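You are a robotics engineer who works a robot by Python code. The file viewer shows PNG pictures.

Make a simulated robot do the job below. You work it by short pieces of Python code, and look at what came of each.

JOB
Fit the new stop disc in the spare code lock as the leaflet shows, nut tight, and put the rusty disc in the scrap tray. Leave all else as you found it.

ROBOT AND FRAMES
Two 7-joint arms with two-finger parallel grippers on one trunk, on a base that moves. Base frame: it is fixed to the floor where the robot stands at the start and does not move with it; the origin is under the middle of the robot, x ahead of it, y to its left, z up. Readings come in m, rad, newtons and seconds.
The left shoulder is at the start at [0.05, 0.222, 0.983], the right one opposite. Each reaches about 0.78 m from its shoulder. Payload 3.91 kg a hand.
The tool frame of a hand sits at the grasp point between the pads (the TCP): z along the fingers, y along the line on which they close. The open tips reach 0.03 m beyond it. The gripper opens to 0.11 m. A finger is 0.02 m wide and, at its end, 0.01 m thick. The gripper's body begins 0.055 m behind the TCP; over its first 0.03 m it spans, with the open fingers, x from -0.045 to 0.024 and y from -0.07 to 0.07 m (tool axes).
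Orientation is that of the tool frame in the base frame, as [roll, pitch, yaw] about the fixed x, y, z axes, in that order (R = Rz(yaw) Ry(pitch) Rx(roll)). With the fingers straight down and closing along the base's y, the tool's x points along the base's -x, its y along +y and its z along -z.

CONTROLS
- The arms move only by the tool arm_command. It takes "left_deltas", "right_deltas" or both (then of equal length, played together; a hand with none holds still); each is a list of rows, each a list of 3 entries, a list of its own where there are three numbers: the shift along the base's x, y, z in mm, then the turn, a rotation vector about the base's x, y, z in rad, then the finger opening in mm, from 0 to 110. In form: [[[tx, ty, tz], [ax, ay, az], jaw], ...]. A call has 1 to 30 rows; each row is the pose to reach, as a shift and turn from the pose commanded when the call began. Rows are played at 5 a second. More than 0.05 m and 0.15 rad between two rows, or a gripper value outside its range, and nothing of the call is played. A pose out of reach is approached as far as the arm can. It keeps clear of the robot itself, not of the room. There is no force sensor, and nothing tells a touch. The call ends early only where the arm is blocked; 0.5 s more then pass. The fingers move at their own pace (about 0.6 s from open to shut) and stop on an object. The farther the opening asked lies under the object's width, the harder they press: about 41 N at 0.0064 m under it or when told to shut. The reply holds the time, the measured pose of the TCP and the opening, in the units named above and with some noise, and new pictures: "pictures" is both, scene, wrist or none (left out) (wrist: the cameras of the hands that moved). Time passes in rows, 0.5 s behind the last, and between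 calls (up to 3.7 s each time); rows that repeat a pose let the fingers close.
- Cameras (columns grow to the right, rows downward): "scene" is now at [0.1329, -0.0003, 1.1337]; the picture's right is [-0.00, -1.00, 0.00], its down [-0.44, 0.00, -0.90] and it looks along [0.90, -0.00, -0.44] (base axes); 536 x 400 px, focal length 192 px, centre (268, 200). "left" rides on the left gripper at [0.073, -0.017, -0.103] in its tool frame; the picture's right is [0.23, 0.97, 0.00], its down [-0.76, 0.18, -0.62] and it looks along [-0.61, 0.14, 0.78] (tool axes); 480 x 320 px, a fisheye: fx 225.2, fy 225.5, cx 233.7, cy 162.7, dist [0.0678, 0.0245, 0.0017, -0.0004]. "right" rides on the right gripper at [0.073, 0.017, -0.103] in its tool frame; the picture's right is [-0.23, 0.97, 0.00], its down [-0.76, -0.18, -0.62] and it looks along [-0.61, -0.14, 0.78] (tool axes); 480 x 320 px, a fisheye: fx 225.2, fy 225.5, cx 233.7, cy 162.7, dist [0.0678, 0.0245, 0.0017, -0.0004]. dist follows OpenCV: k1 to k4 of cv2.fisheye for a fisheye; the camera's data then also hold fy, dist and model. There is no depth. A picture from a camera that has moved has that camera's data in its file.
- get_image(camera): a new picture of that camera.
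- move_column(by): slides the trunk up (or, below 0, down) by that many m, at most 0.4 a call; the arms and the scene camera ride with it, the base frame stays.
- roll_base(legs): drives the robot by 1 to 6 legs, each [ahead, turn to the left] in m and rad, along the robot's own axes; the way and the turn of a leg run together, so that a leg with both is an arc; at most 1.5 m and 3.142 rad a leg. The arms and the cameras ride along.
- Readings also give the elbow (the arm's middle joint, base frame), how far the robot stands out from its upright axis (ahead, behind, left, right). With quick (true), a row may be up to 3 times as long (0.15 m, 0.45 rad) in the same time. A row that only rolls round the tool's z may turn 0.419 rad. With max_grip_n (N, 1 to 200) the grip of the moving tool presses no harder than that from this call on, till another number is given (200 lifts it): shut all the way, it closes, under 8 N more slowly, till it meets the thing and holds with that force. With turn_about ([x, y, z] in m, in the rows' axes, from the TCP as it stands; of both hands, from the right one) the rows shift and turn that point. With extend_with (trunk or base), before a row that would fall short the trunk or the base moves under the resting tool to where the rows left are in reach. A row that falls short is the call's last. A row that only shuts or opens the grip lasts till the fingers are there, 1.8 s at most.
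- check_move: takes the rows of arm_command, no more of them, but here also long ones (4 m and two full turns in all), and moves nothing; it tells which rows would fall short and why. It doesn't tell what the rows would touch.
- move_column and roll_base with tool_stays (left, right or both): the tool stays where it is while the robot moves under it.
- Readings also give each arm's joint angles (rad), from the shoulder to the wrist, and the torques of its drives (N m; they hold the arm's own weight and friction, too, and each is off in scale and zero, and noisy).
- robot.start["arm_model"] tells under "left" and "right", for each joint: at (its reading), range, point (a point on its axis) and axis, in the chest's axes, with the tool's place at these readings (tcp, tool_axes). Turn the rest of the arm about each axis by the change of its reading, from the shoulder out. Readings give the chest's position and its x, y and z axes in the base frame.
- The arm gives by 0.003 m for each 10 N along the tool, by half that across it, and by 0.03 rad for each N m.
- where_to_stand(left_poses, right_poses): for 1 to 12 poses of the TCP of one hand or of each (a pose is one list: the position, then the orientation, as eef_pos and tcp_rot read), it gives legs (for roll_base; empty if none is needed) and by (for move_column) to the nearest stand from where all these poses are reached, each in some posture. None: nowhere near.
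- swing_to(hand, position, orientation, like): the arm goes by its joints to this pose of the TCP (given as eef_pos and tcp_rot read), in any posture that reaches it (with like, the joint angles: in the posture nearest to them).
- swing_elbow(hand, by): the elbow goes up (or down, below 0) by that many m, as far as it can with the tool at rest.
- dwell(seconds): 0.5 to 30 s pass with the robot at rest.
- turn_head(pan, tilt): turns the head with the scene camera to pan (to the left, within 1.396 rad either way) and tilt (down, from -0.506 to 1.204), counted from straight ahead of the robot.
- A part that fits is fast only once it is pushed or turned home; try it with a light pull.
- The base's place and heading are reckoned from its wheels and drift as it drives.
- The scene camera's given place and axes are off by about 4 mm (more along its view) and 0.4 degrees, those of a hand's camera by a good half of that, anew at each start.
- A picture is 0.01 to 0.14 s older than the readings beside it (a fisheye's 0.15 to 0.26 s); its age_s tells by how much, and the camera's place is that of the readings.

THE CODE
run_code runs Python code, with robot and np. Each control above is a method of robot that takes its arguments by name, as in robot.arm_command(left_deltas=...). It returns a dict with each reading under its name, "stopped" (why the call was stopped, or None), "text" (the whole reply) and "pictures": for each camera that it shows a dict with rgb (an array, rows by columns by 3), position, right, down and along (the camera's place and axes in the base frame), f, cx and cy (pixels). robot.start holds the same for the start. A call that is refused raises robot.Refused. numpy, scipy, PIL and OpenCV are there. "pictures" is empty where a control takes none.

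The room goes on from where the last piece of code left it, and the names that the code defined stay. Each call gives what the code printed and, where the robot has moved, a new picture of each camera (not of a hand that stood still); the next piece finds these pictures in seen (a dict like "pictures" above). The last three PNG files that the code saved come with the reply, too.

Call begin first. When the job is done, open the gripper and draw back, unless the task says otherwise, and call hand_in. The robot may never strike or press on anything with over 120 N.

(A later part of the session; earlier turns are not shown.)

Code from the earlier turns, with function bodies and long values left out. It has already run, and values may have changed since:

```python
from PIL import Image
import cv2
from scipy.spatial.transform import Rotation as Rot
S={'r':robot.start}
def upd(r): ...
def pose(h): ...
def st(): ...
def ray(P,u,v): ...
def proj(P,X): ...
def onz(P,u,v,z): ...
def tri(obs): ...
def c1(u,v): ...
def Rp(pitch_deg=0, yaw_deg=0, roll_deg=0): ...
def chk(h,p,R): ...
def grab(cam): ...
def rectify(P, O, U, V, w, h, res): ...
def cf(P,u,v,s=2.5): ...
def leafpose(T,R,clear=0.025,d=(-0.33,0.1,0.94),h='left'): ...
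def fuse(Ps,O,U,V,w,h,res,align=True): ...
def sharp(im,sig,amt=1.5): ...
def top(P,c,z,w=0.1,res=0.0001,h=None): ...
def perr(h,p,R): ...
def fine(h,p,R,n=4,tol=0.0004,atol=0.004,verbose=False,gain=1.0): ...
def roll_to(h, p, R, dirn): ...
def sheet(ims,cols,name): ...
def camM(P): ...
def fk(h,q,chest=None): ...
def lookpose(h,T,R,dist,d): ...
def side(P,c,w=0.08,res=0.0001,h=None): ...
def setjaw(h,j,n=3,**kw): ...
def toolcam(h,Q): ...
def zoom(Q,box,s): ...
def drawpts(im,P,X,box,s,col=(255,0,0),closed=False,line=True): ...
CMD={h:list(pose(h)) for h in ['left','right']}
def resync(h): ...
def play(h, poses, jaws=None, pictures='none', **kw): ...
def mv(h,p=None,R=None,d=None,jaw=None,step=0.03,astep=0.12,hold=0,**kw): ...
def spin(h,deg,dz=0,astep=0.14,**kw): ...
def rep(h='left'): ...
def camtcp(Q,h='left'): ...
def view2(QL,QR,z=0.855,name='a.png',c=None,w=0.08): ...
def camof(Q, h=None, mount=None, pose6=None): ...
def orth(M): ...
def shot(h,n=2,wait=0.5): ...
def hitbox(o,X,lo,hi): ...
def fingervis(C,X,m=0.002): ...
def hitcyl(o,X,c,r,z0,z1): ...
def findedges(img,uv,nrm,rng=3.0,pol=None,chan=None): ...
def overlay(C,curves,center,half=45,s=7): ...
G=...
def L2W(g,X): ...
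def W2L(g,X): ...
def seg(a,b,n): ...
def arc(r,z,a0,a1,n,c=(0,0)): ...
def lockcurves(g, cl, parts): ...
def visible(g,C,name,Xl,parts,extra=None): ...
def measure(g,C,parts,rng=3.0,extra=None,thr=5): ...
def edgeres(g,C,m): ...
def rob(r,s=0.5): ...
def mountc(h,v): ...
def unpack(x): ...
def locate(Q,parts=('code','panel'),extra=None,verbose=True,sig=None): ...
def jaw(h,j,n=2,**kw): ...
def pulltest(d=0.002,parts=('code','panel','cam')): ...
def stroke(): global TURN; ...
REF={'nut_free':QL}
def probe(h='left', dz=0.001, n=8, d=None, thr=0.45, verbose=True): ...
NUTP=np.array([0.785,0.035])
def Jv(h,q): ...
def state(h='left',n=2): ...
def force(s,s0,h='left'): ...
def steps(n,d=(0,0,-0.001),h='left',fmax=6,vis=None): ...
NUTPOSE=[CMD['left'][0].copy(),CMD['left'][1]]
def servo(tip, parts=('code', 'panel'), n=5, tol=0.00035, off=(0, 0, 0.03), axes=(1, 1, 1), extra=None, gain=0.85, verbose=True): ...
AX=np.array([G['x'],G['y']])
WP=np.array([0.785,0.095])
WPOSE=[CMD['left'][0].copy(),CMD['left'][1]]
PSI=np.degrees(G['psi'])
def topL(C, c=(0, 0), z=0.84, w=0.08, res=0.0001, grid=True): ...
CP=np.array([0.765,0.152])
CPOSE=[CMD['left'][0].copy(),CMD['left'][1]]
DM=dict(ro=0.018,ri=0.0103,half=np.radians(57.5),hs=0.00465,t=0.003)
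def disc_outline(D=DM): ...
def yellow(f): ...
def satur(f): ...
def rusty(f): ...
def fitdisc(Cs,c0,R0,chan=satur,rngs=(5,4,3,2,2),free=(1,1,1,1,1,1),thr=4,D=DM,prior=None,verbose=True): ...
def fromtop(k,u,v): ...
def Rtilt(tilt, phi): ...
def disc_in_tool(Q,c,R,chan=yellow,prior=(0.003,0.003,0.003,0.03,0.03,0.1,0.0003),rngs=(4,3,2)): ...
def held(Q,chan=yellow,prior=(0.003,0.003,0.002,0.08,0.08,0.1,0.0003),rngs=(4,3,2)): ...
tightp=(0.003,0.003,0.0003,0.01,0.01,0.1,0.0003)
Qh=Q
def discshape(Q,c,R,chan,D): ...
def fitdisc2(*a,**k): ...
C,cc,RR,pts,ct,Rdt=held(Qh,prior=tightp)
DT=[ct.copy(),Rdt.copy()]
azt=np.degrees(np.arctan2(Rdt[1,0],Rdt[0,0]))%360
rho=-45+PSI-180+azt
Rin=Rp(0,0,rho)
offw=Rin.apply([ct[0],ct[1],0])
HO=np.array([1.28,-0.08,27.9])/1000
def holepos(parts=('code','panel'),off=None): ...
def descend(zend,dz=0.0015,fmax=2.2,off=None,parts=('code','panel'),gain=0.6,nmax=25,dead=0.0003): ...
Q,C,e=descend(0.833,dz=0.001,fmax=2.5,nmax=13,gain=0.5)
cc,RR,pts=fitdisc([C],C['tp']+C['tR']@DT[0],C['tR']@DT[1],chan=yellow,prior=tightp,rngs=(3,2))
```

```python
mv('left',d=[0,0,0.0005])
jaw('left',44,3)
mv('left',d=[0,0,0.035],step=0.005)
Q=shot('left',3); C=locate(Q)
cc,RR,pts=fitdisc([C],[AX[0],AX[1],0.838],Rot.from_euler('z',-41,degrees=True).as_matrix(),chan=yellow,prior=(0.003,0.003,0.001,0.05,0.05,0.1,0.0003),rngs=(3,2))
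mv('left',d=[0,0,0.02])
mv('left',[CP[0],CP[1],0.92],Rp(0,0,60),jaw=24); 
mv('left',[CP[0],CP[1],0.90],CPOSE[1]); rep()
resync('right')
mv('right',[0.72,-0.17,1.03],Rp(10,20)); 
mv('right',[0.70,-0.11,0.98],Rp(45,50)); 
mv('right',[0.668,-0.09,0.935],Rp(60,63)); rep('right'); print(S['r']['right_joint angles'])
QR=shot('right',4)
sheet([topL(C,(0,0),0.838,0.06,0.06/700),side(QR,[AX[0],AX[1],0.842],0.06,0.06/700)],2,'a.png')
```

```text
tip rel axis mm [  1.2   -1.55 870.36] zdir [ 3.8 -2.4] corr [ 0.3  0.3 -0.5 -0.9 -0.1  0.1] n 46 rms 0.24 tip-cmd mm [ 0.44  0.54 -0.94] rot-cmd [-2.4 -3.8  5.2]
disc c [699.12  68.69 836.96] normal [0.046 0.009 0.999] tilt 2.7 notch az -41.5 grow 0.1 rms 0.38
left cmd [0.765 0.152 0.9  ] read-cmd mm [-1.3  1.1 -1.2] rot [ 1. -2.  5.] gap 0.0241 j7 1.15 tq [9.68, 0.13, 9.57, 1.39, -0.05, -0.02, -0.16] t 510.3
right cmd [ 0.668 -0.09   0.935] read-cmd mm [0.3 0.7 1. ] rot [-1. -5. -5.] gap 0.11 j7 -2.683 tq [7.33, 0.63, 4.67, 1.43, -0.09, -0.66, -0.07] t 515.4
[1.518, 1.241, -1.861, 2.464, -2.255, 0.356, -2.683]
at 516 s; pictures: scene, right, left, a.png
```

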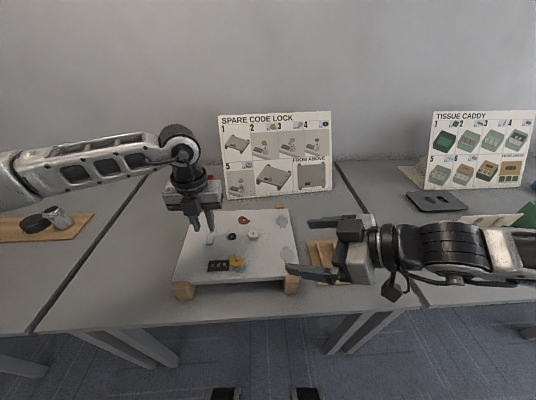

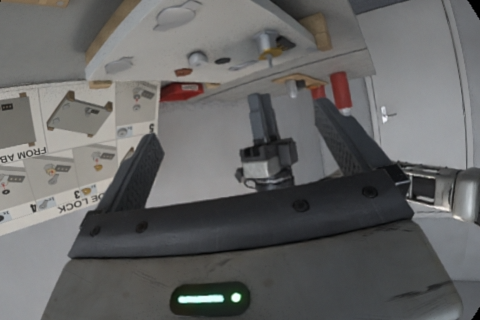

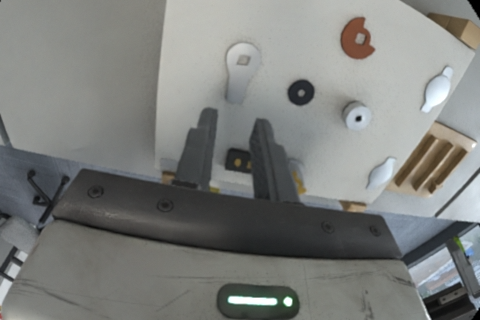

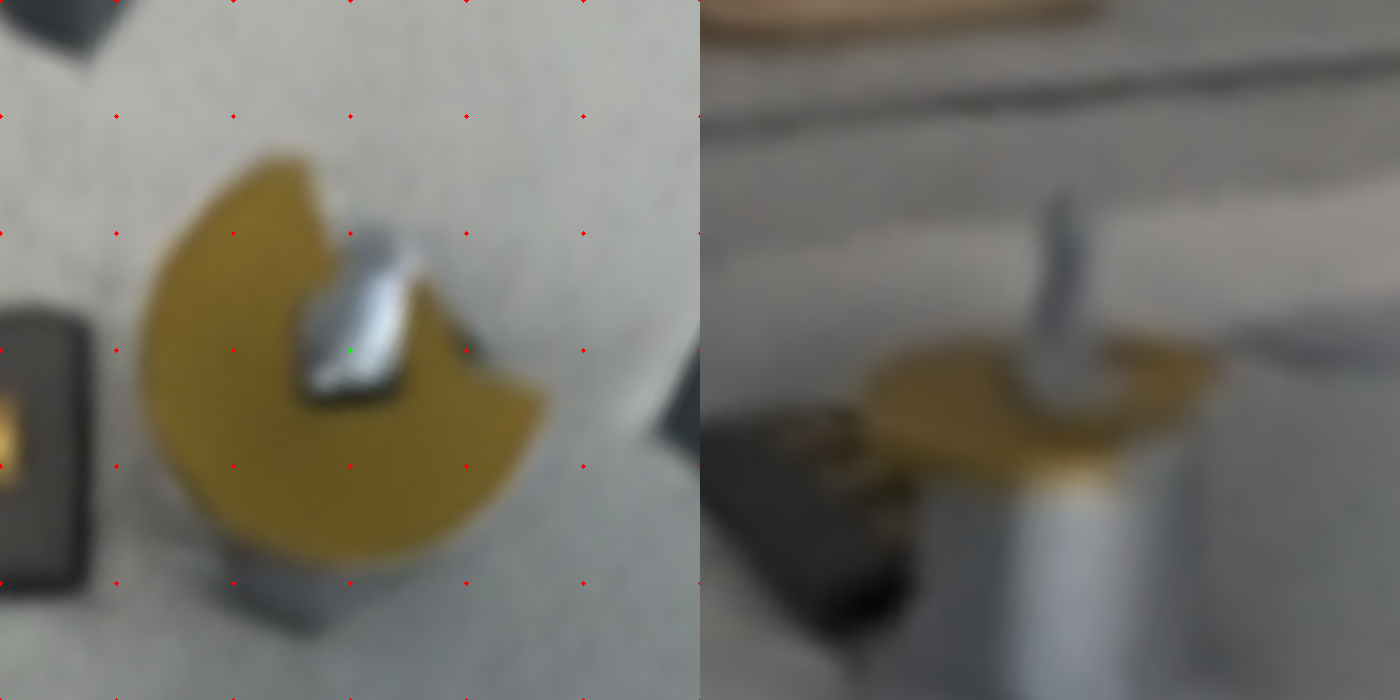

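```python
mv('right',d=[0.002,-0.012,0.004]); rep('right')
mv('left',CPOSE[0]+[0,0,0.004],step=0.012)
Qa=shot('left',2)
o=steps(7,d=(0,0,-0.0008),fmax=1.8)
Qb=shot('left',3)
def toolview(Q,z=0.0275,c=(0,0),w=0.06,res=0.0001,grid=True):
    # picture in the tool frame at depth z: tool +x up, tool +y right
    P=toolcam('left',Q); im=rectify(P,[c[0],c[1],z],[0,1,0],[-1,0,0],w,w,res); n=im.shape[0]
    if grid:
        for k in range(-10,11):
            for l in range(-10,11):
                cv2.circle(im,(int(round(n/2-0.5+k*0.01/res)),int(round(n/2-0.5+l*0.01/res))),2,(255,0,0) if (k or l) else (0,255,0),-1)
    return im
sheet([toolview(REF['cam_rel'],c=(0.02,0),w=0.07),toolview(Qb,c=(0.02,0),w=0.07)],2,'a.png')
```

```text
right cmd [ 0.67  -0.102  0.939] read-cmd mm [0.2 0.1 0.9] rot [-0. -2. -5.] gap 0.11 j7 -2.81 tq [7.21, -0.47, 4.75, 1.12, -0.04, -0.85, -0.12] t 516.5
cmd z 0.8454 read [ 0.1  0.8 -1.1] fk [ 1.2 -0.9 -0.6] F [ 0.5 -0.8  0.2] 
cmd z 0.8446 read [-0.1  0.5 -2.5] fk [ 1.  -0.3 -2. ] F [-0.3  0.1  0.8] 
cmd z 0.8438 read [-0.6 -0.3 -2.3] fk [ 1.  -0.5 -2.8] F [-0.4  0.3 -0.1] 
cmd z 0.8430 read [-0.6 -0.2 -2.3] fk [ 1.  -0.5 -2.8] F [-0.4 -0.1  0.2] 
cmd z 0.8422 read [-0.4  0.5 -5.2] fk [ 1.4 -0.5 -3.9] F [-0.2 -0.2  0.8] 
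cmd z 0.8414 read [-0.4  0.5 -5.2] fk [ 1.6 -0.8 -3.2] F [-0.4 -0.2  3.3]
at 529 s; pictures: scene, right, left, a.png
```

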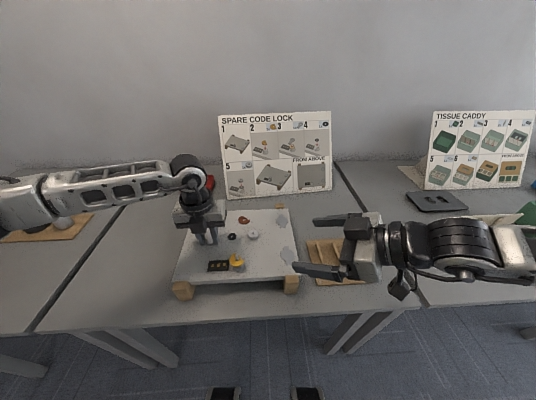

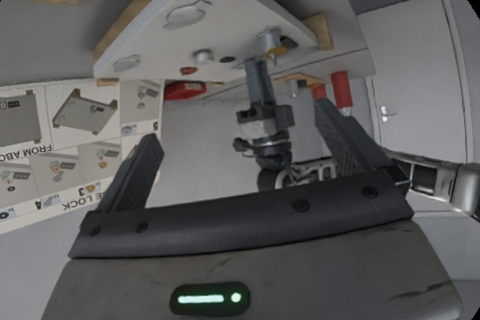

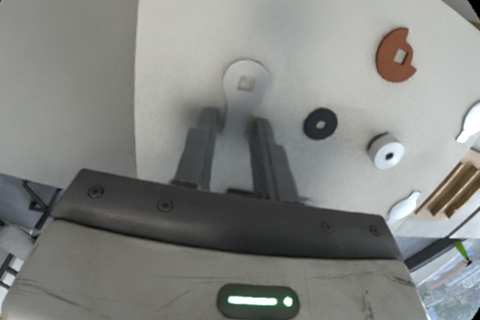

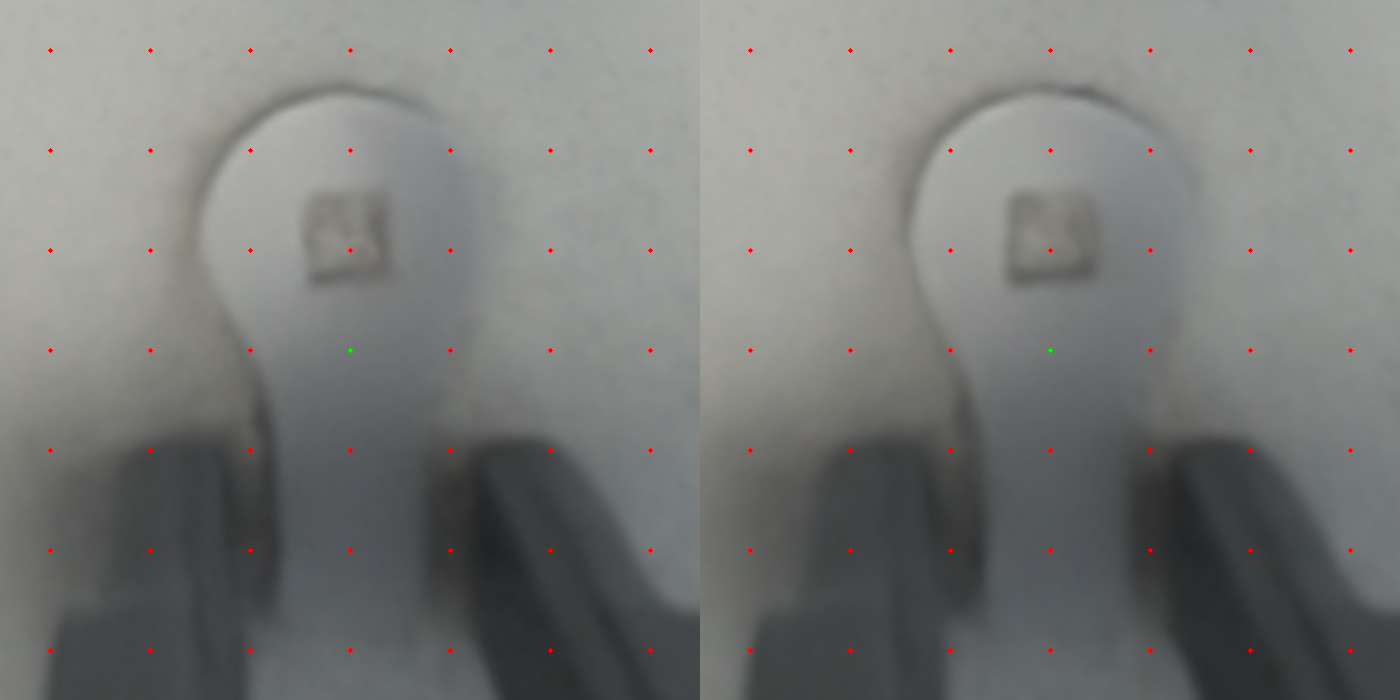

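```python
mv('left',d=[0,0,0.0009])
jaw('left',0,6,max_grip_n=25); rep()
mv('left',d=[0,0,0.012],step=0.003)
mv('left',d=[0,0,0.05],step=0.015)
pc=L2W(G,[-0.0312,0,0.897])[0]+[-0.0003,-0.0012,0]
mv('left',pc+[0,0,0.008],step=0.015)
mv('left',pc); rep()
Q=shot('left',3); C=locate(Q); QR=shot('right',3)
sheet([toolview(REF['cam_up'],c=(0.03,0),w=0.04,res=0.00008),toolview(Q,c=(0.03,0),w=0.04,res=0.00008),side(QR,[AX[0],AX[1],0.852],0.05,0.0001)],3,'a.png')
```

```text
left cmd [0.765  0.152  0.8423] read-cmd mm [ 0.3  1.4 -1.5] rot [2. 1. 1.] gap 0.0141 j7 1.14 tq [10.05, 0.09, 9.45, 1.22, -0.02, -0.07, -0.06] t 530.9
left cmd [0.6672 0.0654 0.897 ] read-cmd mm [ 0.7  2.4 -0.7] rot [2. 1. 1.] gap 0.0141 j7 1.606 tq [8.8, -0.3, 8.61, 0.64, -0.16, -0.14, -0.07] t 536.3
tip rel axis mm [-30.64  -1.89 866.53] zdir [-0.8  1. ] corr [ 0.4 -0.7  0.5 -0.7  0.1 -0.7] n 66 rms 0.2 tip-cmd mm [ 0.79  1.39 -0.47] rot-cmd [ 1.   0.8 -0.4]
Traceback (most recent call last):
  File "code67", line 10, in <module>
    sheet([toolview(REF['cam_up'],c=(0.03,0),w=0.04,res=0.00008),toolview(Q,c=(0.03,0),w=0.04,res=0.00008),side(QR,[AX[0],AX[1],0.852],0.05,0.0001)],3,'a.png')
    ~~~~~^^^^^^^^^^^^^^^^^^^^^^^^^^^^^^^^^^^^^^^^^^^^^^^^^^^^^^^^^^^^^^^^^^^^^^^^^^^^^^^^^^^^^^^^^^^^^^^^^^^^^^^^^^^^^^^^^^^^^^^^^^^^^^^^^^^^^^^^^^^^^^^^^^^^^^
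  File "code15", line 33, in sheet
    for i,im in enumerate(ims): out[(i//cols)*h:(i//cols+1)*h,(i%cols)*w:(i%cols+1)*w]=im
                                ~~~^^^^^^^^^^^^^^^^^^^^^^^^^^^^^^^^^^^^^^^^^^^^^^^^^^^
ValueError: could not broadcast input array from shape (500,500,3) into shape (499,499,3)
at 537 s; pictures: scene, left
```

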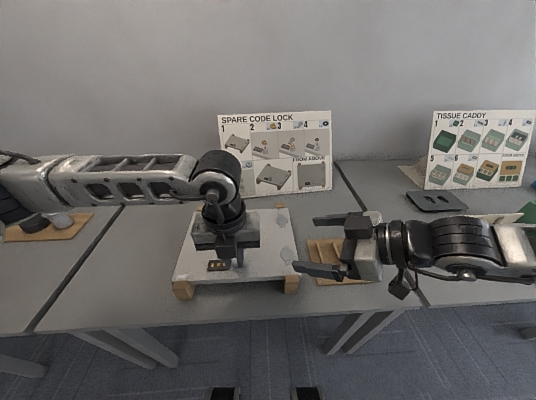

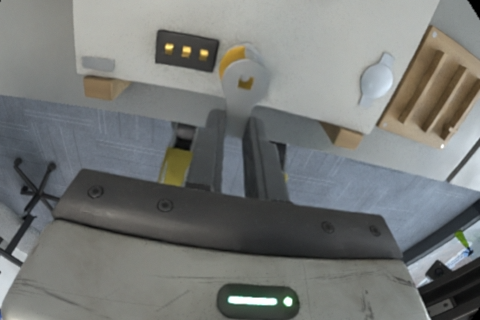

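```python
def sheet(ims,cols,name):
    h=max(i.shape[0] for i in ims); w=max(i.shape[1] for i in ims); rows=int(np.ceil(len(ims)/cols)); out=np.zeros((rows*h,cols*w,3),np.uint8)
    for i,im in enumerate(ims): out[(i//cols)*h:(i//cols)*h+im.shape[0],(i%cols)*w:(i%cols)*w+im.shape[1]]=im
    Image.fromarray(out).save(name)
sheet([toolview(REF['cam_up'],c=(0.03,0),w=0.04,res=0.00008),toolview(Q,c=(0.03,0),w=0.04,res=0.00008),side(QR,[AX[0],AX[1],0.852],0.05,0.0001)],3,'a.png')
Cs_=REF['cam_seated']['C']; print('axis in tool when seated',(Cs_['tR'].T@(np.array([AX[0],AX[1],0.841])-Cs_['tp'])*1000).round(2))
```

```text
axis in tool when seated [31.12 -0.25 27.15]
at 537 s; pictures: a.png
```

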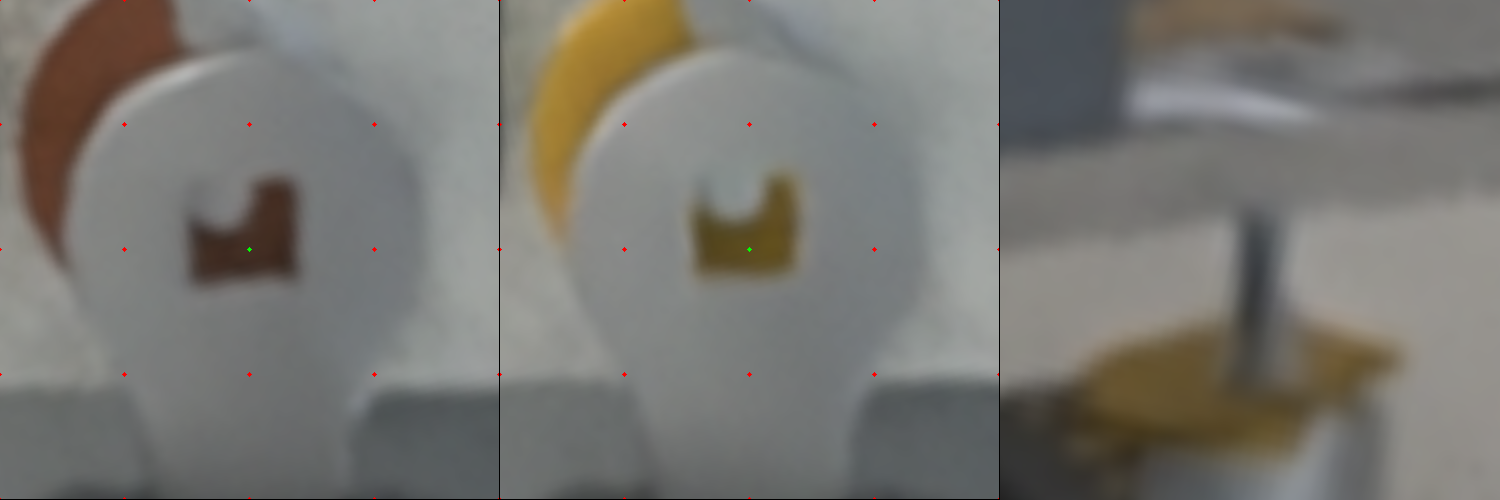

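```python
HO=np.array([31.5,-0.2,27.3])/1000
Q,C,e=holepos(); print(e*1000)
mv('left',d=[-e[0]*0.8,-e[1]*0.8,-0.006],step=0.002)
Q,C,e=descend(0.8435)
if e[2]<0.8445:
    Q,C,e=descend(0.836,dz=0.001,fmax=2.3,nmax=10,gain=0.5)
QR=shot('right',3)
sheet([topL(C,(-0.01,0),0.841,0.06,0.06/700),side(QR,[AX[0],AX[1],0.842],0.06,0.06/700)],2,'a.png')
```

```text
[  0.80963152   0.34156768 866.71143603]
cmd [666.7  65.1 889.5] hole [ -0.27  -0.13 858.59] F [ 0.3 -0.5  0.6] gap 0.0141
cmd [666.7  65.1 888. ] hole [ -0.32   0.05 857.39] F [ 0.1 -0.2  0.1] gap 0.0141
cmd [666.9  65.1 886.5] hole [ -0.28  -0.05 855.85] F [-0.3 -0.2  0.1] gap 0.0141
cmd [666.9  65.1 885. ] hole [ -0.35   0.03 854.67] F [ 0.  -0.5 -0.3] gap 0.0141
cmd [667.1  65.1 883.5] hole [ -0.17  -0.12 852.9 ] F [0.1 0.1 0.4] gap 0.0141
cmd [667.1  65.1 882. ] hole [  0.71  -0.19 851.6 ] F [ 0.3 -0.3  0.3] gap 0.0141
cmd [666.7  65.1 880.5] hole [ -0.16  -0.02 849.73] F [0.2 0.2 0.9] gap 0.0141
cmd [666.7  65.1 879. ] hole [ -0.15  -0.2  848.68] F [0.5 0.  0.5] gap 0.0141
cmd [666.7  65.1 877.5] hole [  0.61  -0.08 847.11] F [ 0.2 -0.7  0.7] gap 0.0141
cmd [666.3  65.1 876. ] hole [ -0.39  -0.03 845.93] F [ 0.5 -0.8 -0.1] gap 0.0141
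cmd [666.5  65.1 874.5] hole [ -0.39  -0.06 844.96] F [ 0.7 -0.  -0.2] gap 0.0141
cmd [666.8  65.1 873. ] hole [ -0.44  -0.08 842.71] F [ 0.4 -0.   0.1] gap 0.0141
cmd [667.   65.1 872. ] hole [ -0.41  -0.13 841.6 ] F [-0.6  0.8 -0.1] gap 0.0141
cmd [667.2  65.1 871. ] hole [ -0.41  -0.9  840.64] F [-0.9  1.6  0.9] gap 0.0141
cmd [667.4  65.6 870. ] hole [  0.21  -0.07 839.57] F [-1.5  1.   0.5] gap 0.0141
cmd [667.4  65.6 869. ] hole [  0.26  -0.09 838.67] F [-0.   1.4  0.1] gap 0.0141
cmd [667.4  65.6 868. ] hole [  0.25  -0.1  838.63] F [-0.4  0.7  0.4] gap 0.0141
cmd [667.4  65.6 867. ] hole [  0.29  -0.06 838.41] F [0.  0.4 3.2] gap 0.0141
contact
at 578 s; pictures: scene, left, a.png
```

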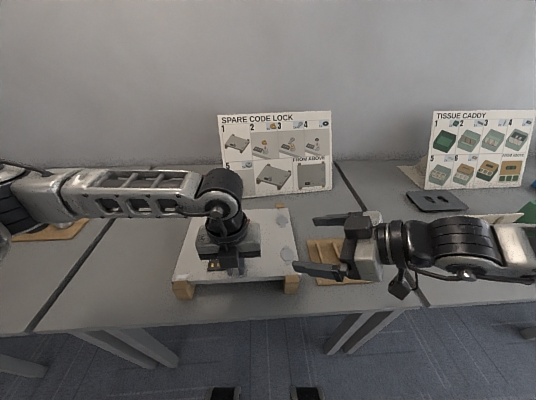

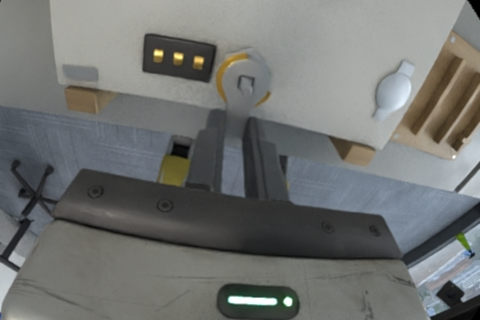

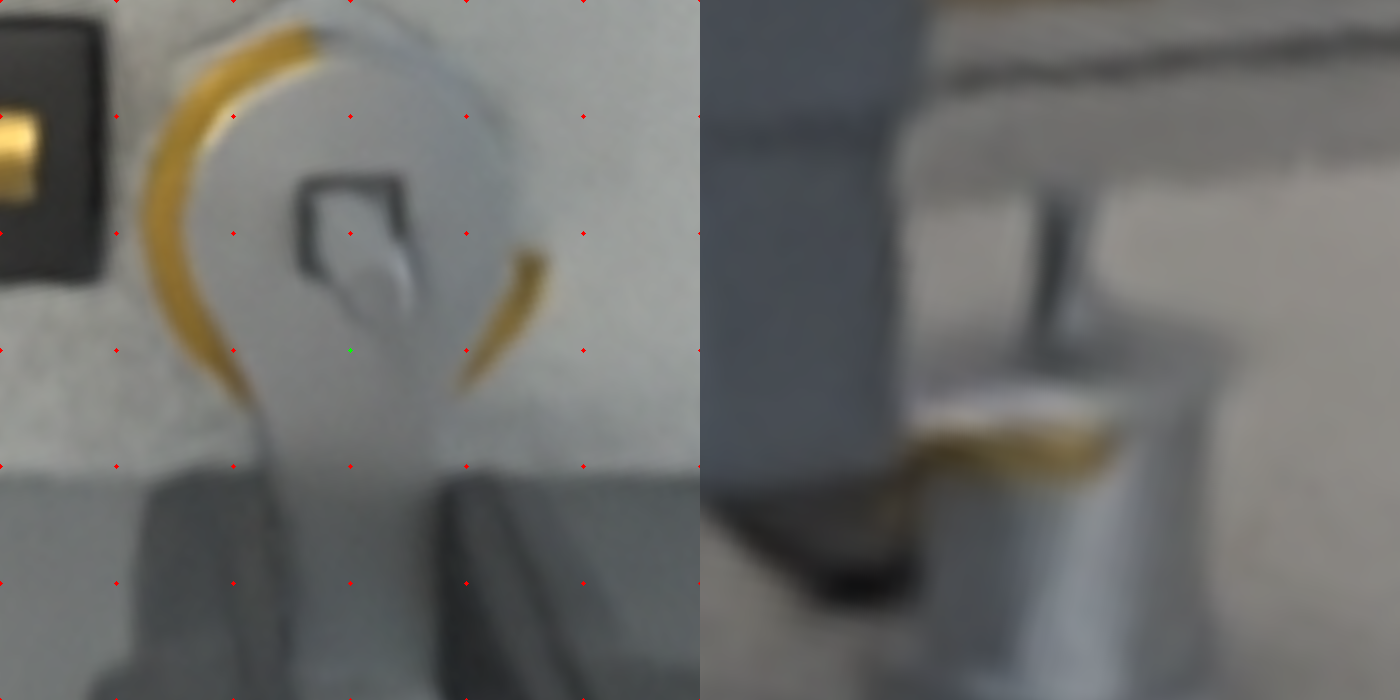

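```python
mv('left',d=[0,0,0.001])
jaw('left',28,3)
mv('left',d=[0,0,0.035],step=0.005)
Q=shot('left',3); C=locate(Q,('code','panel','cam')); QR=shot('right',3)
im1=topL(C,(-0.01,0),0.841,0.07,0.07/600); im2=side(QR,[AX[0]-0.008,AX[1],0.842],0.07,0.07/600)
mv('left',d=[0,0,0.012])
mv('left',[WP[0],WP[1],0.91],WPOSE[1],jaw=32)
mv('left',WPOSE[0]+[0,0,0.004],step=0.012)
o=steps(8,d=(0,0,-0.0008),fmax=1.8,vis=('code','panel'))
Qb=shot('left',3)
sheet([im1,im2,toolview(REF['washer_down']),toolview(Qb)],2,'a.png')
```

```text
tip rel axis mm [-30.85  -2.35 873.48] zdir [ 1.8 -0.2] corr [ 0.2  0.4  0.2 -1.  -0.1 -1.1] n 76 rms 0.28 tip-cmd mm [0.34 0.75 0.44] rot-cmd [-0.2 -1.8 -0.6]
cmd z 0.8456 read [-1.3  1.4 -0.8] fk [-0.  -0.2 -0.8] F [0.3 0.6 0.5] vis [ 86.44  27.91 815.74]
cmd z 0.8448 read [ 0.9 -0.9 -1.8] fk [ 0.6 -0.3 -2.2] F [0.2 1.  0.5] vis [ 87.43  27.7  814.7 ]
cmd z 0.8440 read [ 1.1  0.3 -2.8] fk [ 1.5  0.1 -2.3] F [0.3 0.9 0.3] vis [ 87.42  27.81 813.66]
cmd z 0.8432 read [ 1.   0.7 -4.9] fk [ 1.2  0.3 -3.7] F [ 0.6  0.8 -0.2] vis [ 87.49  27.91 812.67]
cmd z 0.8424 read [ 0.5  1.6 -4. ] fk [ 1.5  0.6 -4.2] F [0.6 0.7 0.9] vis [ 87.49  27.96 812.  ]
cmd z 0.8416 read [ 0.5  1.6 -4.1] fk [ 1.5  0.2 -4.1] F [1.1 0.2 3. ] vis [ 87.5   27.94 811.96]
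at 600 s; pictures: scene, left, a.png
```

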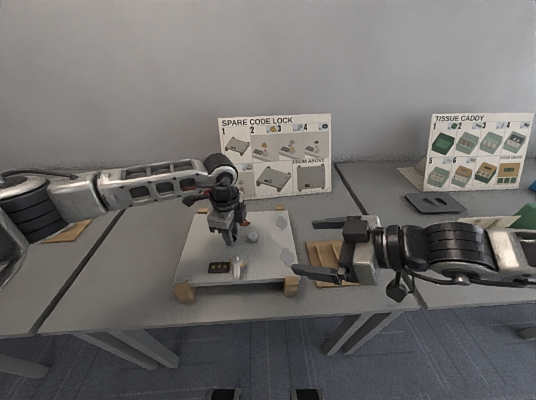

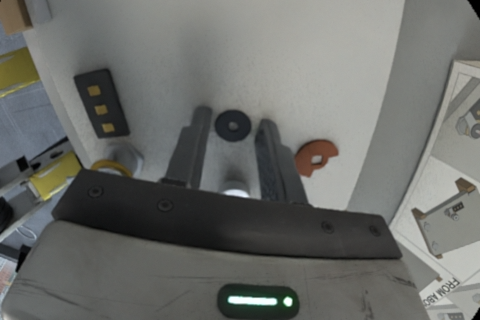

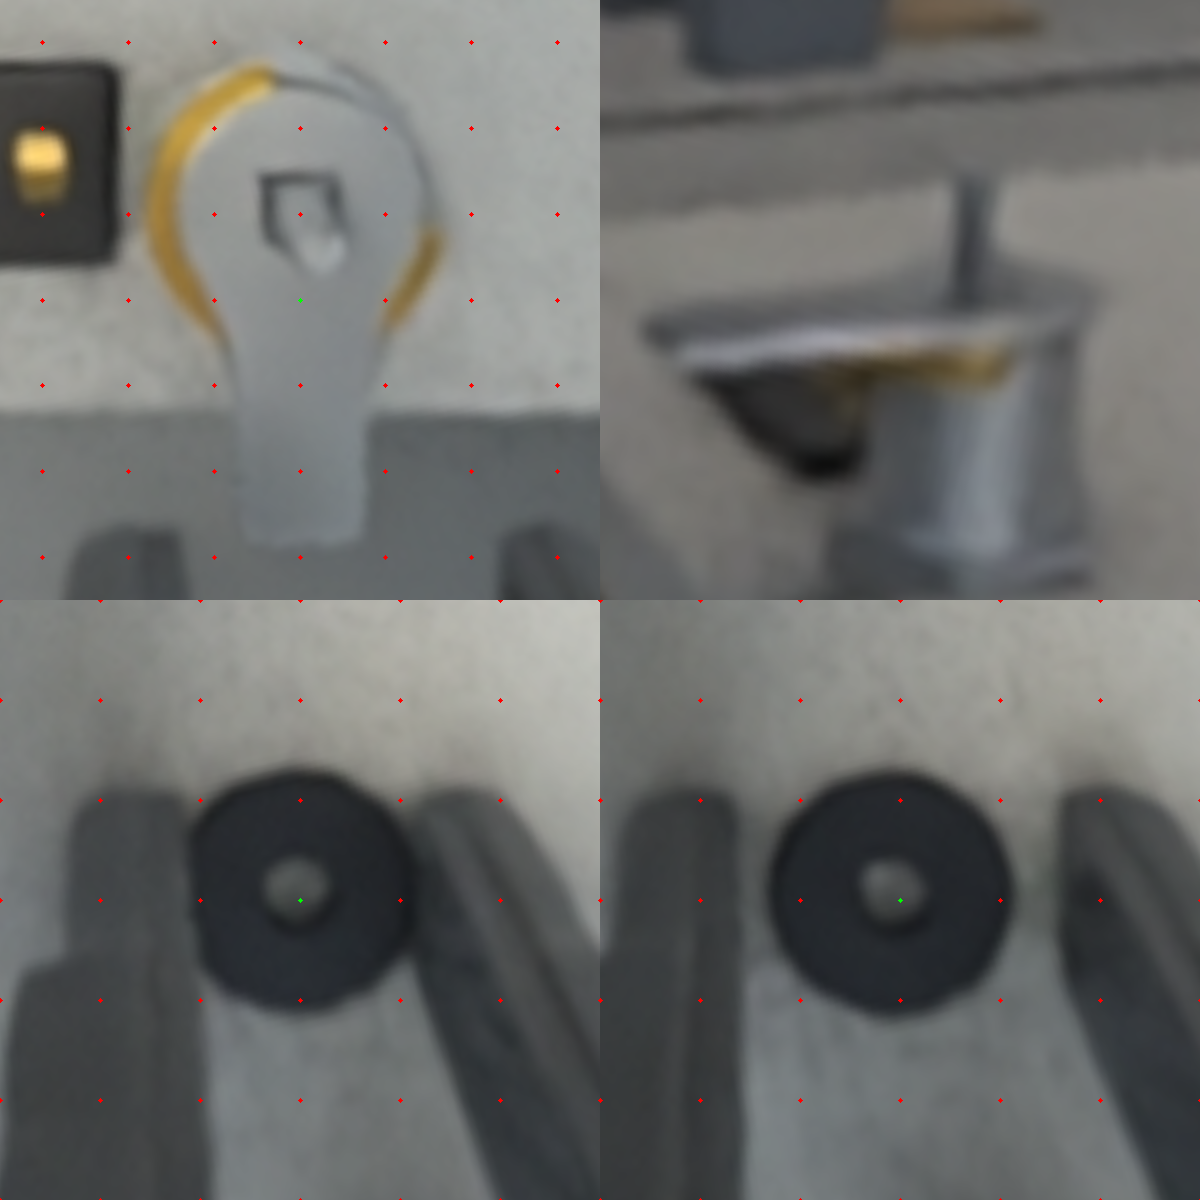

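```python
mv('left',d=[0,0,0.0009])
jaw('left',0,6,max_grip_n=15); rep()
mv('left',d=[0,0,0.012],step=0.003)
mv('left',d=[0,0,0.05],step=0.015)
mv('left',[0.6984,0.0674,0.905],step=0.015)
mv('left',[0.6984,0.0674,0.895],step=0.005); rep()
HO=np.array([0.15,-0.15,28])/1000
Q,C,e=holepos(('code','panel','cam')); print(e*1000); QR=shot('right',3)
sheet([toolview(REF['washer_up'],w=0.04,res=0.00008),toolview(Q,w=0.04,res=0.00008),side(QR,[AX[0],AX[1],0.852],0.05,0.0001)],3,'a.png')
```

```text
left cmd [0.785  0.095  0.8425] read-cmd mm [0.5 2.2 0.1] rot [-1.  4.  3.] gap 0.0225 j7 2.447 tq [10.81, 0.03, 9.36, 1.7, -0.05, 0.03, -0.04] t 602.9
left cmd [0.6984 0.0674 0.895 ] read-cmd mm [ 0.5 -0.2  0.1] rot [-1.  4.  1.] gap 0.0225 j7 2.772 tq [9.71, 0.31, 9.07, 1.38, -0.1, -0.05, -0.09] t 607.8
[  0.38493     -0.40762795 864.22778458]
at 609 s; pictures: scene, left, a.png
```

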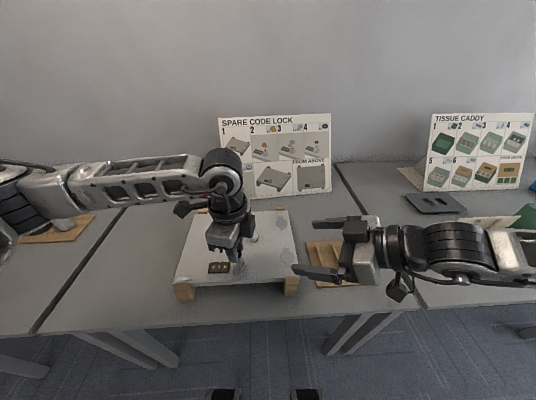

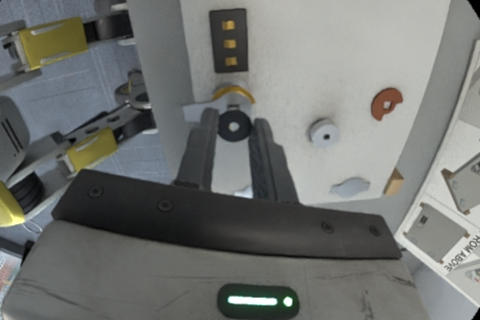

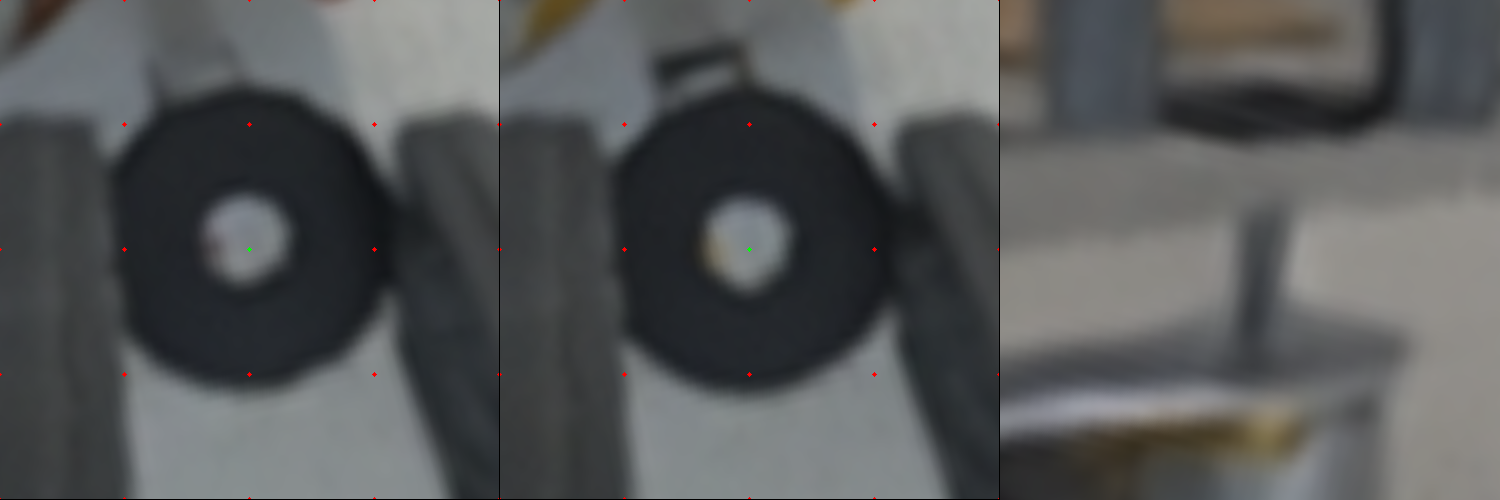

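```python
mv('left',d=[-0.0003,0.0003,-0.004],step=0.002)
Q,C,e=descend(0.8435,fmax=1.8)
if e[2]<0.8445:
    Q,C,e=descend(0.8414,dz=0.0008,fmax=1.8,nmax=5,gain=0.4)
QR=shot('right',3)
sheet([topL(C,(0,0),0.843,0.06,0.06/700),side(QR,[AX[0],AX[1],0.845],0.06,0.06/700)],2,'a.png')
```

```text
cmd [698.1  67.5 889.5] hole [ -0.05   0.33 859.51] F [ 0.8 -0.1 -1. ] gap 0.0225
cmd [698.1  67.3 888. ] hole [ -0.11  -0.72 857.57] F [ 0.4 -0.3 -1. ] gap 0.0225
cmd [698.1  67.7 886.5] hole [ -0.1    0.3  856.05] F [ 0.7 -0.2 -0.5] gap 0.0225
cmd [698.1  67.7 885. ] hole [ -0.03   0.37 854.24] F [ 0.4  0.3 -0.5] gap 0.0225
cmd [698.1  67.5 883.5] hole [ -0.05   0.31 852.67] F [ 0.3 -0.  -0.5] gap 0.0225
cmd [698.1  67.3 882. ] hole [ -0.6    0.2  851.02] F [ 0.1  0.7 -0.1] gap 0.0225
cmd [698.5  67.3 880.5] hole [ -0.58   0.17 849.86] F [ 0.6  0.2 -0.5] gap 0.0225
cmd [698.8  67.3 879. ] hole [  0.37   0.12 849.04] F [ 0.4  0.7 -0.2] gap 0.0225
cmd [698.6  67.3 877.5] hole [  0.39   0.27 847.44] F [ 0.3  0.1 -0.5] gap 0.0225
cmd [698.3  67.3 876. ] hole [  0.5    0.25 845.36] F [ 0.3 -0.4 -0.7] gap 0.0225
cmd [698.   67.3 874.5] hole [ -0.17   0.03 843.64] F [ 0.9  0.3 -1.1] gap 0.0225
cmd [698.   67.3 873.7] hole [ -0.12   0.06 843.63] F [ 0.1  0.2 -0.1] gap 0.0225
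cmd [698.   67.3 872.9] hole [ -0.13   0.03 842.53] F [ 0.3 -0.1  0.2] gap 0.0225
cmd [698.   67.3 872.1] hole [ -0.04  -0.01 841.6 ] F [ 0.8 -0.5 -0.2] gap 0.0225
at 641 s; pictures: scene, left, a.png
```

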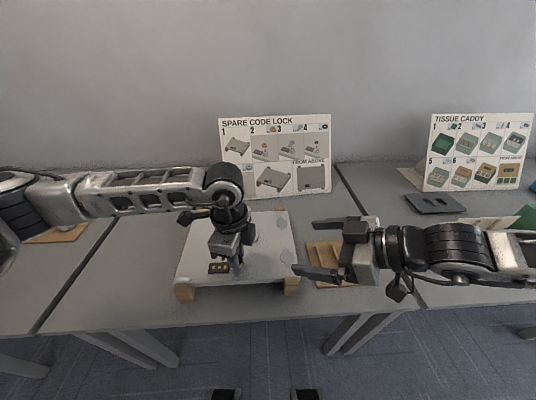

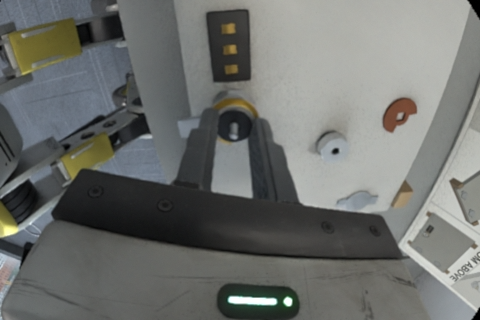

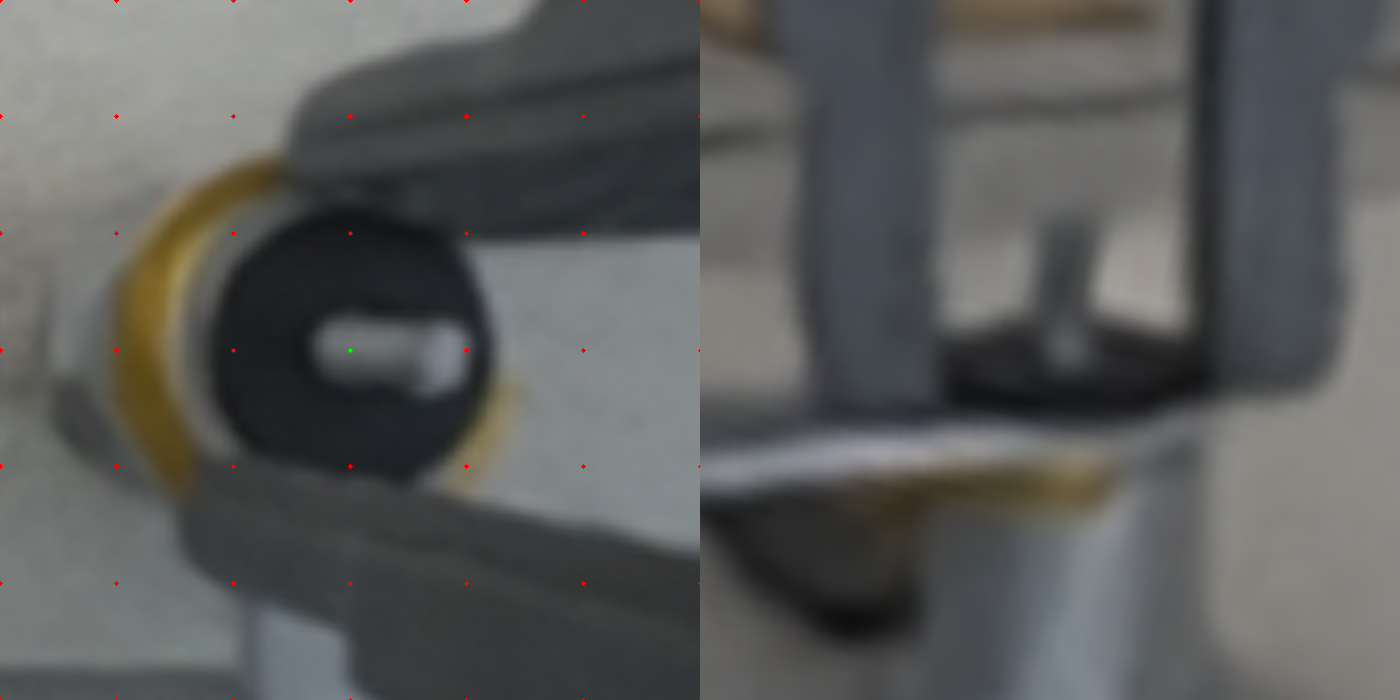

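```python
jaw('left',32,3)
mv('left',d=[0,0,0.035],step=0.005)
Q=shot('left',3); C=locate(Q,('code','panel','cam')); QR=shot('right',3)
im1=topL(C,(0,0),0.843,0.06,0.0001); im2=side(QR,[AX[0],AX[1],0.845],0.06,0.0001)
mv('left',d=[0,0,0.008])
mv('left',[NUTP[0],NUTP[1],0.91],NUTPOSE[1],jaw=38)
mv('left',NUTPOSE[0]+[0.0005,-0.0004,0.008],step=0.012)
mv('left',d=[0,0,-0.008],step=0.002)
Qb=shot('left',3); C=locate(Qb); locate(REF['nut_down'])
sheet([im1,im2,toolview(REF['nut_free'],z=0.0187),toolview(Qb,z=0.0187)],2,'a.png')
```

```text
tip rel axis mm [ -0.11   0.5  876.36] zdir [-1.9 -2.2] corr [ 1.3  0.2 -0.4 -0.5 -1.3 -1.3] n 70 rms 0.41 tip-cmd mm [ 0.44  1.86 -0.74] rot-cmd [-2.2  1.9  1.1]
tip rel axis mm [ 86.99 -33.59 814.75] zdir [-2.6 -1.2] corr [ 0.3 -0.1  0.4 -0.6  0.9 -0.3] n 35 rms 0.25 tip-cmd mm [ 0.08  0.49 -1.05] rot-cmd [-1.2  2.6  0.3]
tip rel axis mm [ 87.13 -31.49 815.81] zdir [ 1.3 -2.5] corr [ 1.  -0.2  0.  -0.4  0.3  0.1] n 38 rms 0.25 tip-cmd mm [0.73 2.18 0.01] rot-cmd [-2.5 -1.3  0.2]
at 650 s; pictures: scene, left, a.png
```

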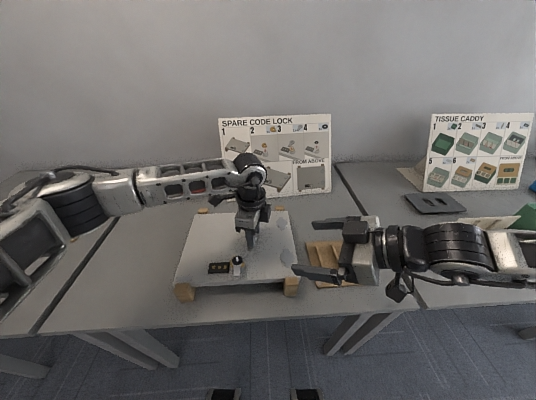

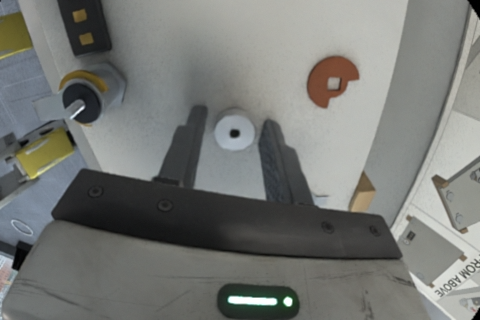

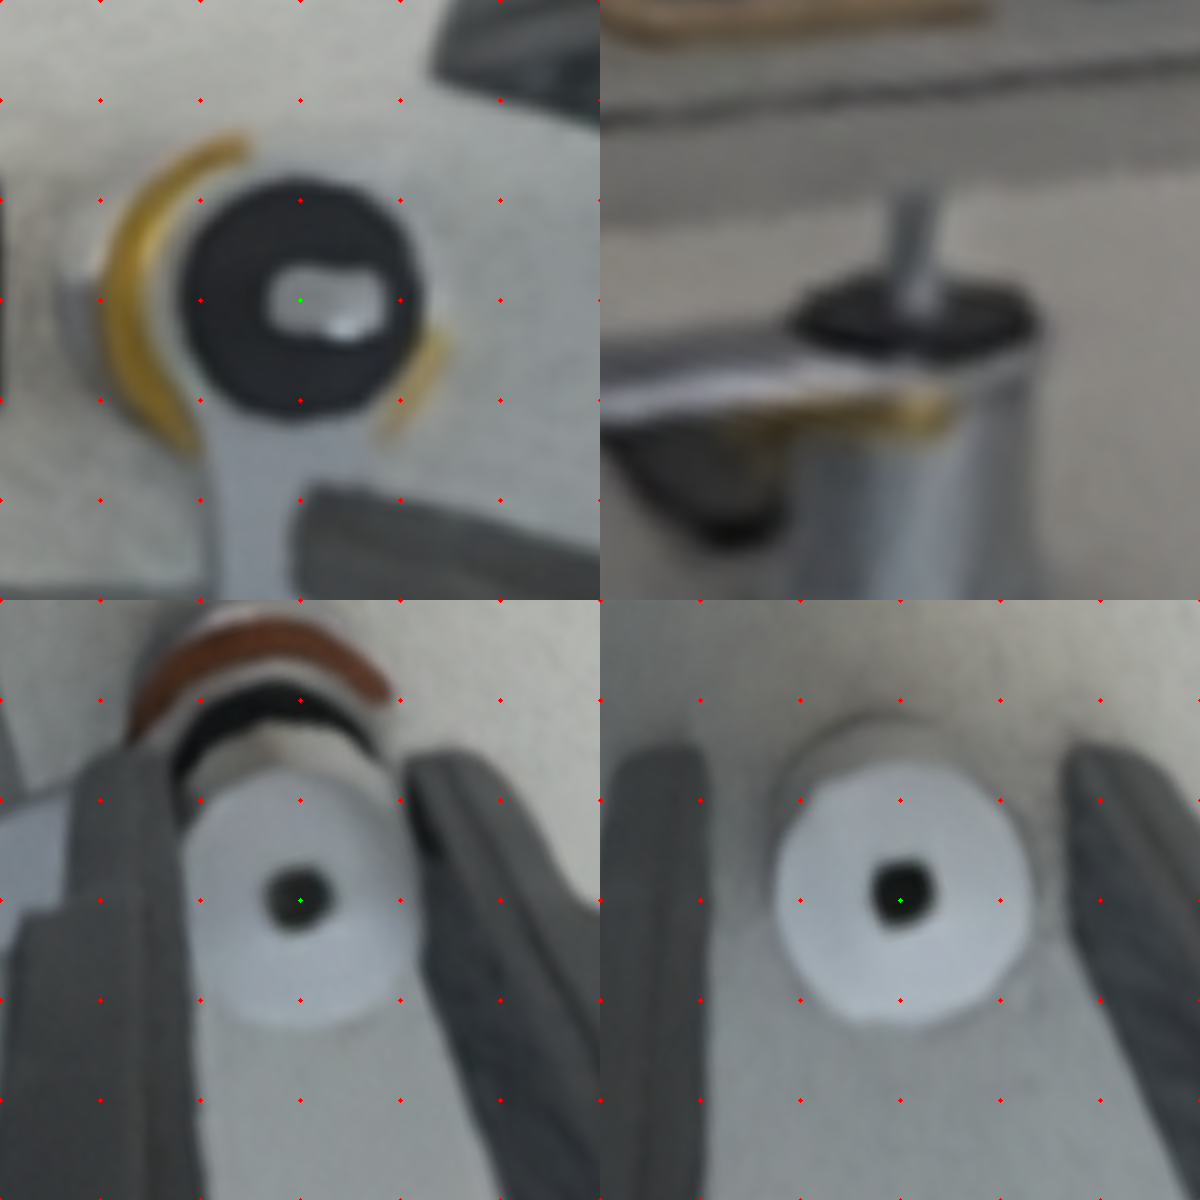

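```python
def darkhole(Q,z,r=0.0055):
    im=toolview(Q,z=z,w=0.02,res=0.0001,grid=False).astype(np.float32).mean(-1); n=im.shape[0]
    yy,xx=np.mgrid[:n,:n]; m=np.hypot(yy-n/2,xx-n/2)<r/0.0001; hi=np.percentile(im[m],80); lo=im[m].min()
    w=np.clip((0.5*(hi+lo)-im)/(0.15*(hi-lo))+0.5,0,1)*m
    return np.array([-((w*yy).sum()/w.sum()-n/2+0.5),(w*xx).sum()/w.sum()-n/2+0.5])*0.1
print('ref',darkhole(REF['nut_free'],0.0187),darkhole(REF['nut_up'],0.0187),darkhole(REF['nut_down'],0.0187))
mv('left',d=[0.0002,0.0012,0.005]); mv('left',d=[0,0,-0.0045],step=0.0015)
for i in range(3):
    Qb=shot('left',2); C=locate(Qb,verbose=False); zt=0.0187+(C['tip'][2]-0.8158); e=darkhole(Qb,zt); print(C['tip'],e)
    if abs(e[0])<0.45: break
    mv('left',d=CMD['left'][1].apply([e[0]/1000*0.8,e[1]/1000*0.5,0]))
jaw('left',0,6,max_grip_n=40); rep()
Qb=shot('left',3); C=locate(Qb); NZ=0.0187+(C['tip'][2]-0.8158); print(NZ,darkhole(Qb,NZ))
mv('left',d=[0,0,0.012],step=0.003)
mv('left',d=[0,0,0.055],step=0.015)
mv('left',[0.6983,0.0674,0.912],step=0.015)
mv('left',[0.6983,0.0674,0.898],step=0.005); rep()
Q=shot('left',3); hn=darkhole(Q,NZ); print(hn); HO=np.array([hn[0]/1000,hn[1]/1000,0.034])
Q,C,e=holepos(('code','panel','cam')); print(e*1000); QR=shot('right',3)
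sheet([toolview(REF['nut_up'],z=0.0187,w=0.04,res=0.00008),toolview(Q,z=NZ,w=0.04,res=0.00008),side(QR,[AX[0],AX[1],0.858],0.05,0.0001)],3,'a.png')
```

```text
ref [ 0.15231353 -0.1102543 ] [ 0.17236561 -0.04851603] [ 0.21896444 -0.33311395]
[0.7864656  0.03754427 0.81573381] [-0.06402579 -0.8244953 ]
left cmd [0.7857 0.0358 0.8463] read-cmd mm [ 1.8  0.4 -0.3] rot [-2.  2. -1.] gap 0.0241 j7 2.512 tq [11.18, -0.21, 9.37, 1.49, -0.01, -0.07, -0.09] t 653.3
tip rel axis mm [ 87.9  -31.19 815.71] zdir [-2.5 -1.4] corr [-0.1  0.4 -0.4 -0.4  1.1 -0. ] n 38 rms 0.25 tip-cmd mm [ 0.79  1.69 -0.59] rot-cmd [-1.4  2.5 -0.7]
0.01860834540093232 [-0.20396872 -0.18477324]
left cmd [0.6983 0.0674 0.898 ] read-cmd mm [ 1.2  0.4 -0.7] rot [-1.  3. -1.] gap 0.0241 j7 2.773 tq [9.38, -0.44, 8.82, 0.71, -0.13, -0.06, -0.13] t 658.9
[-0.26032305 -0.0716652 ]
[ -0.21351211  -0.31852013 867.53962468]
at 660 s; pictures: scene, left, a.png
```

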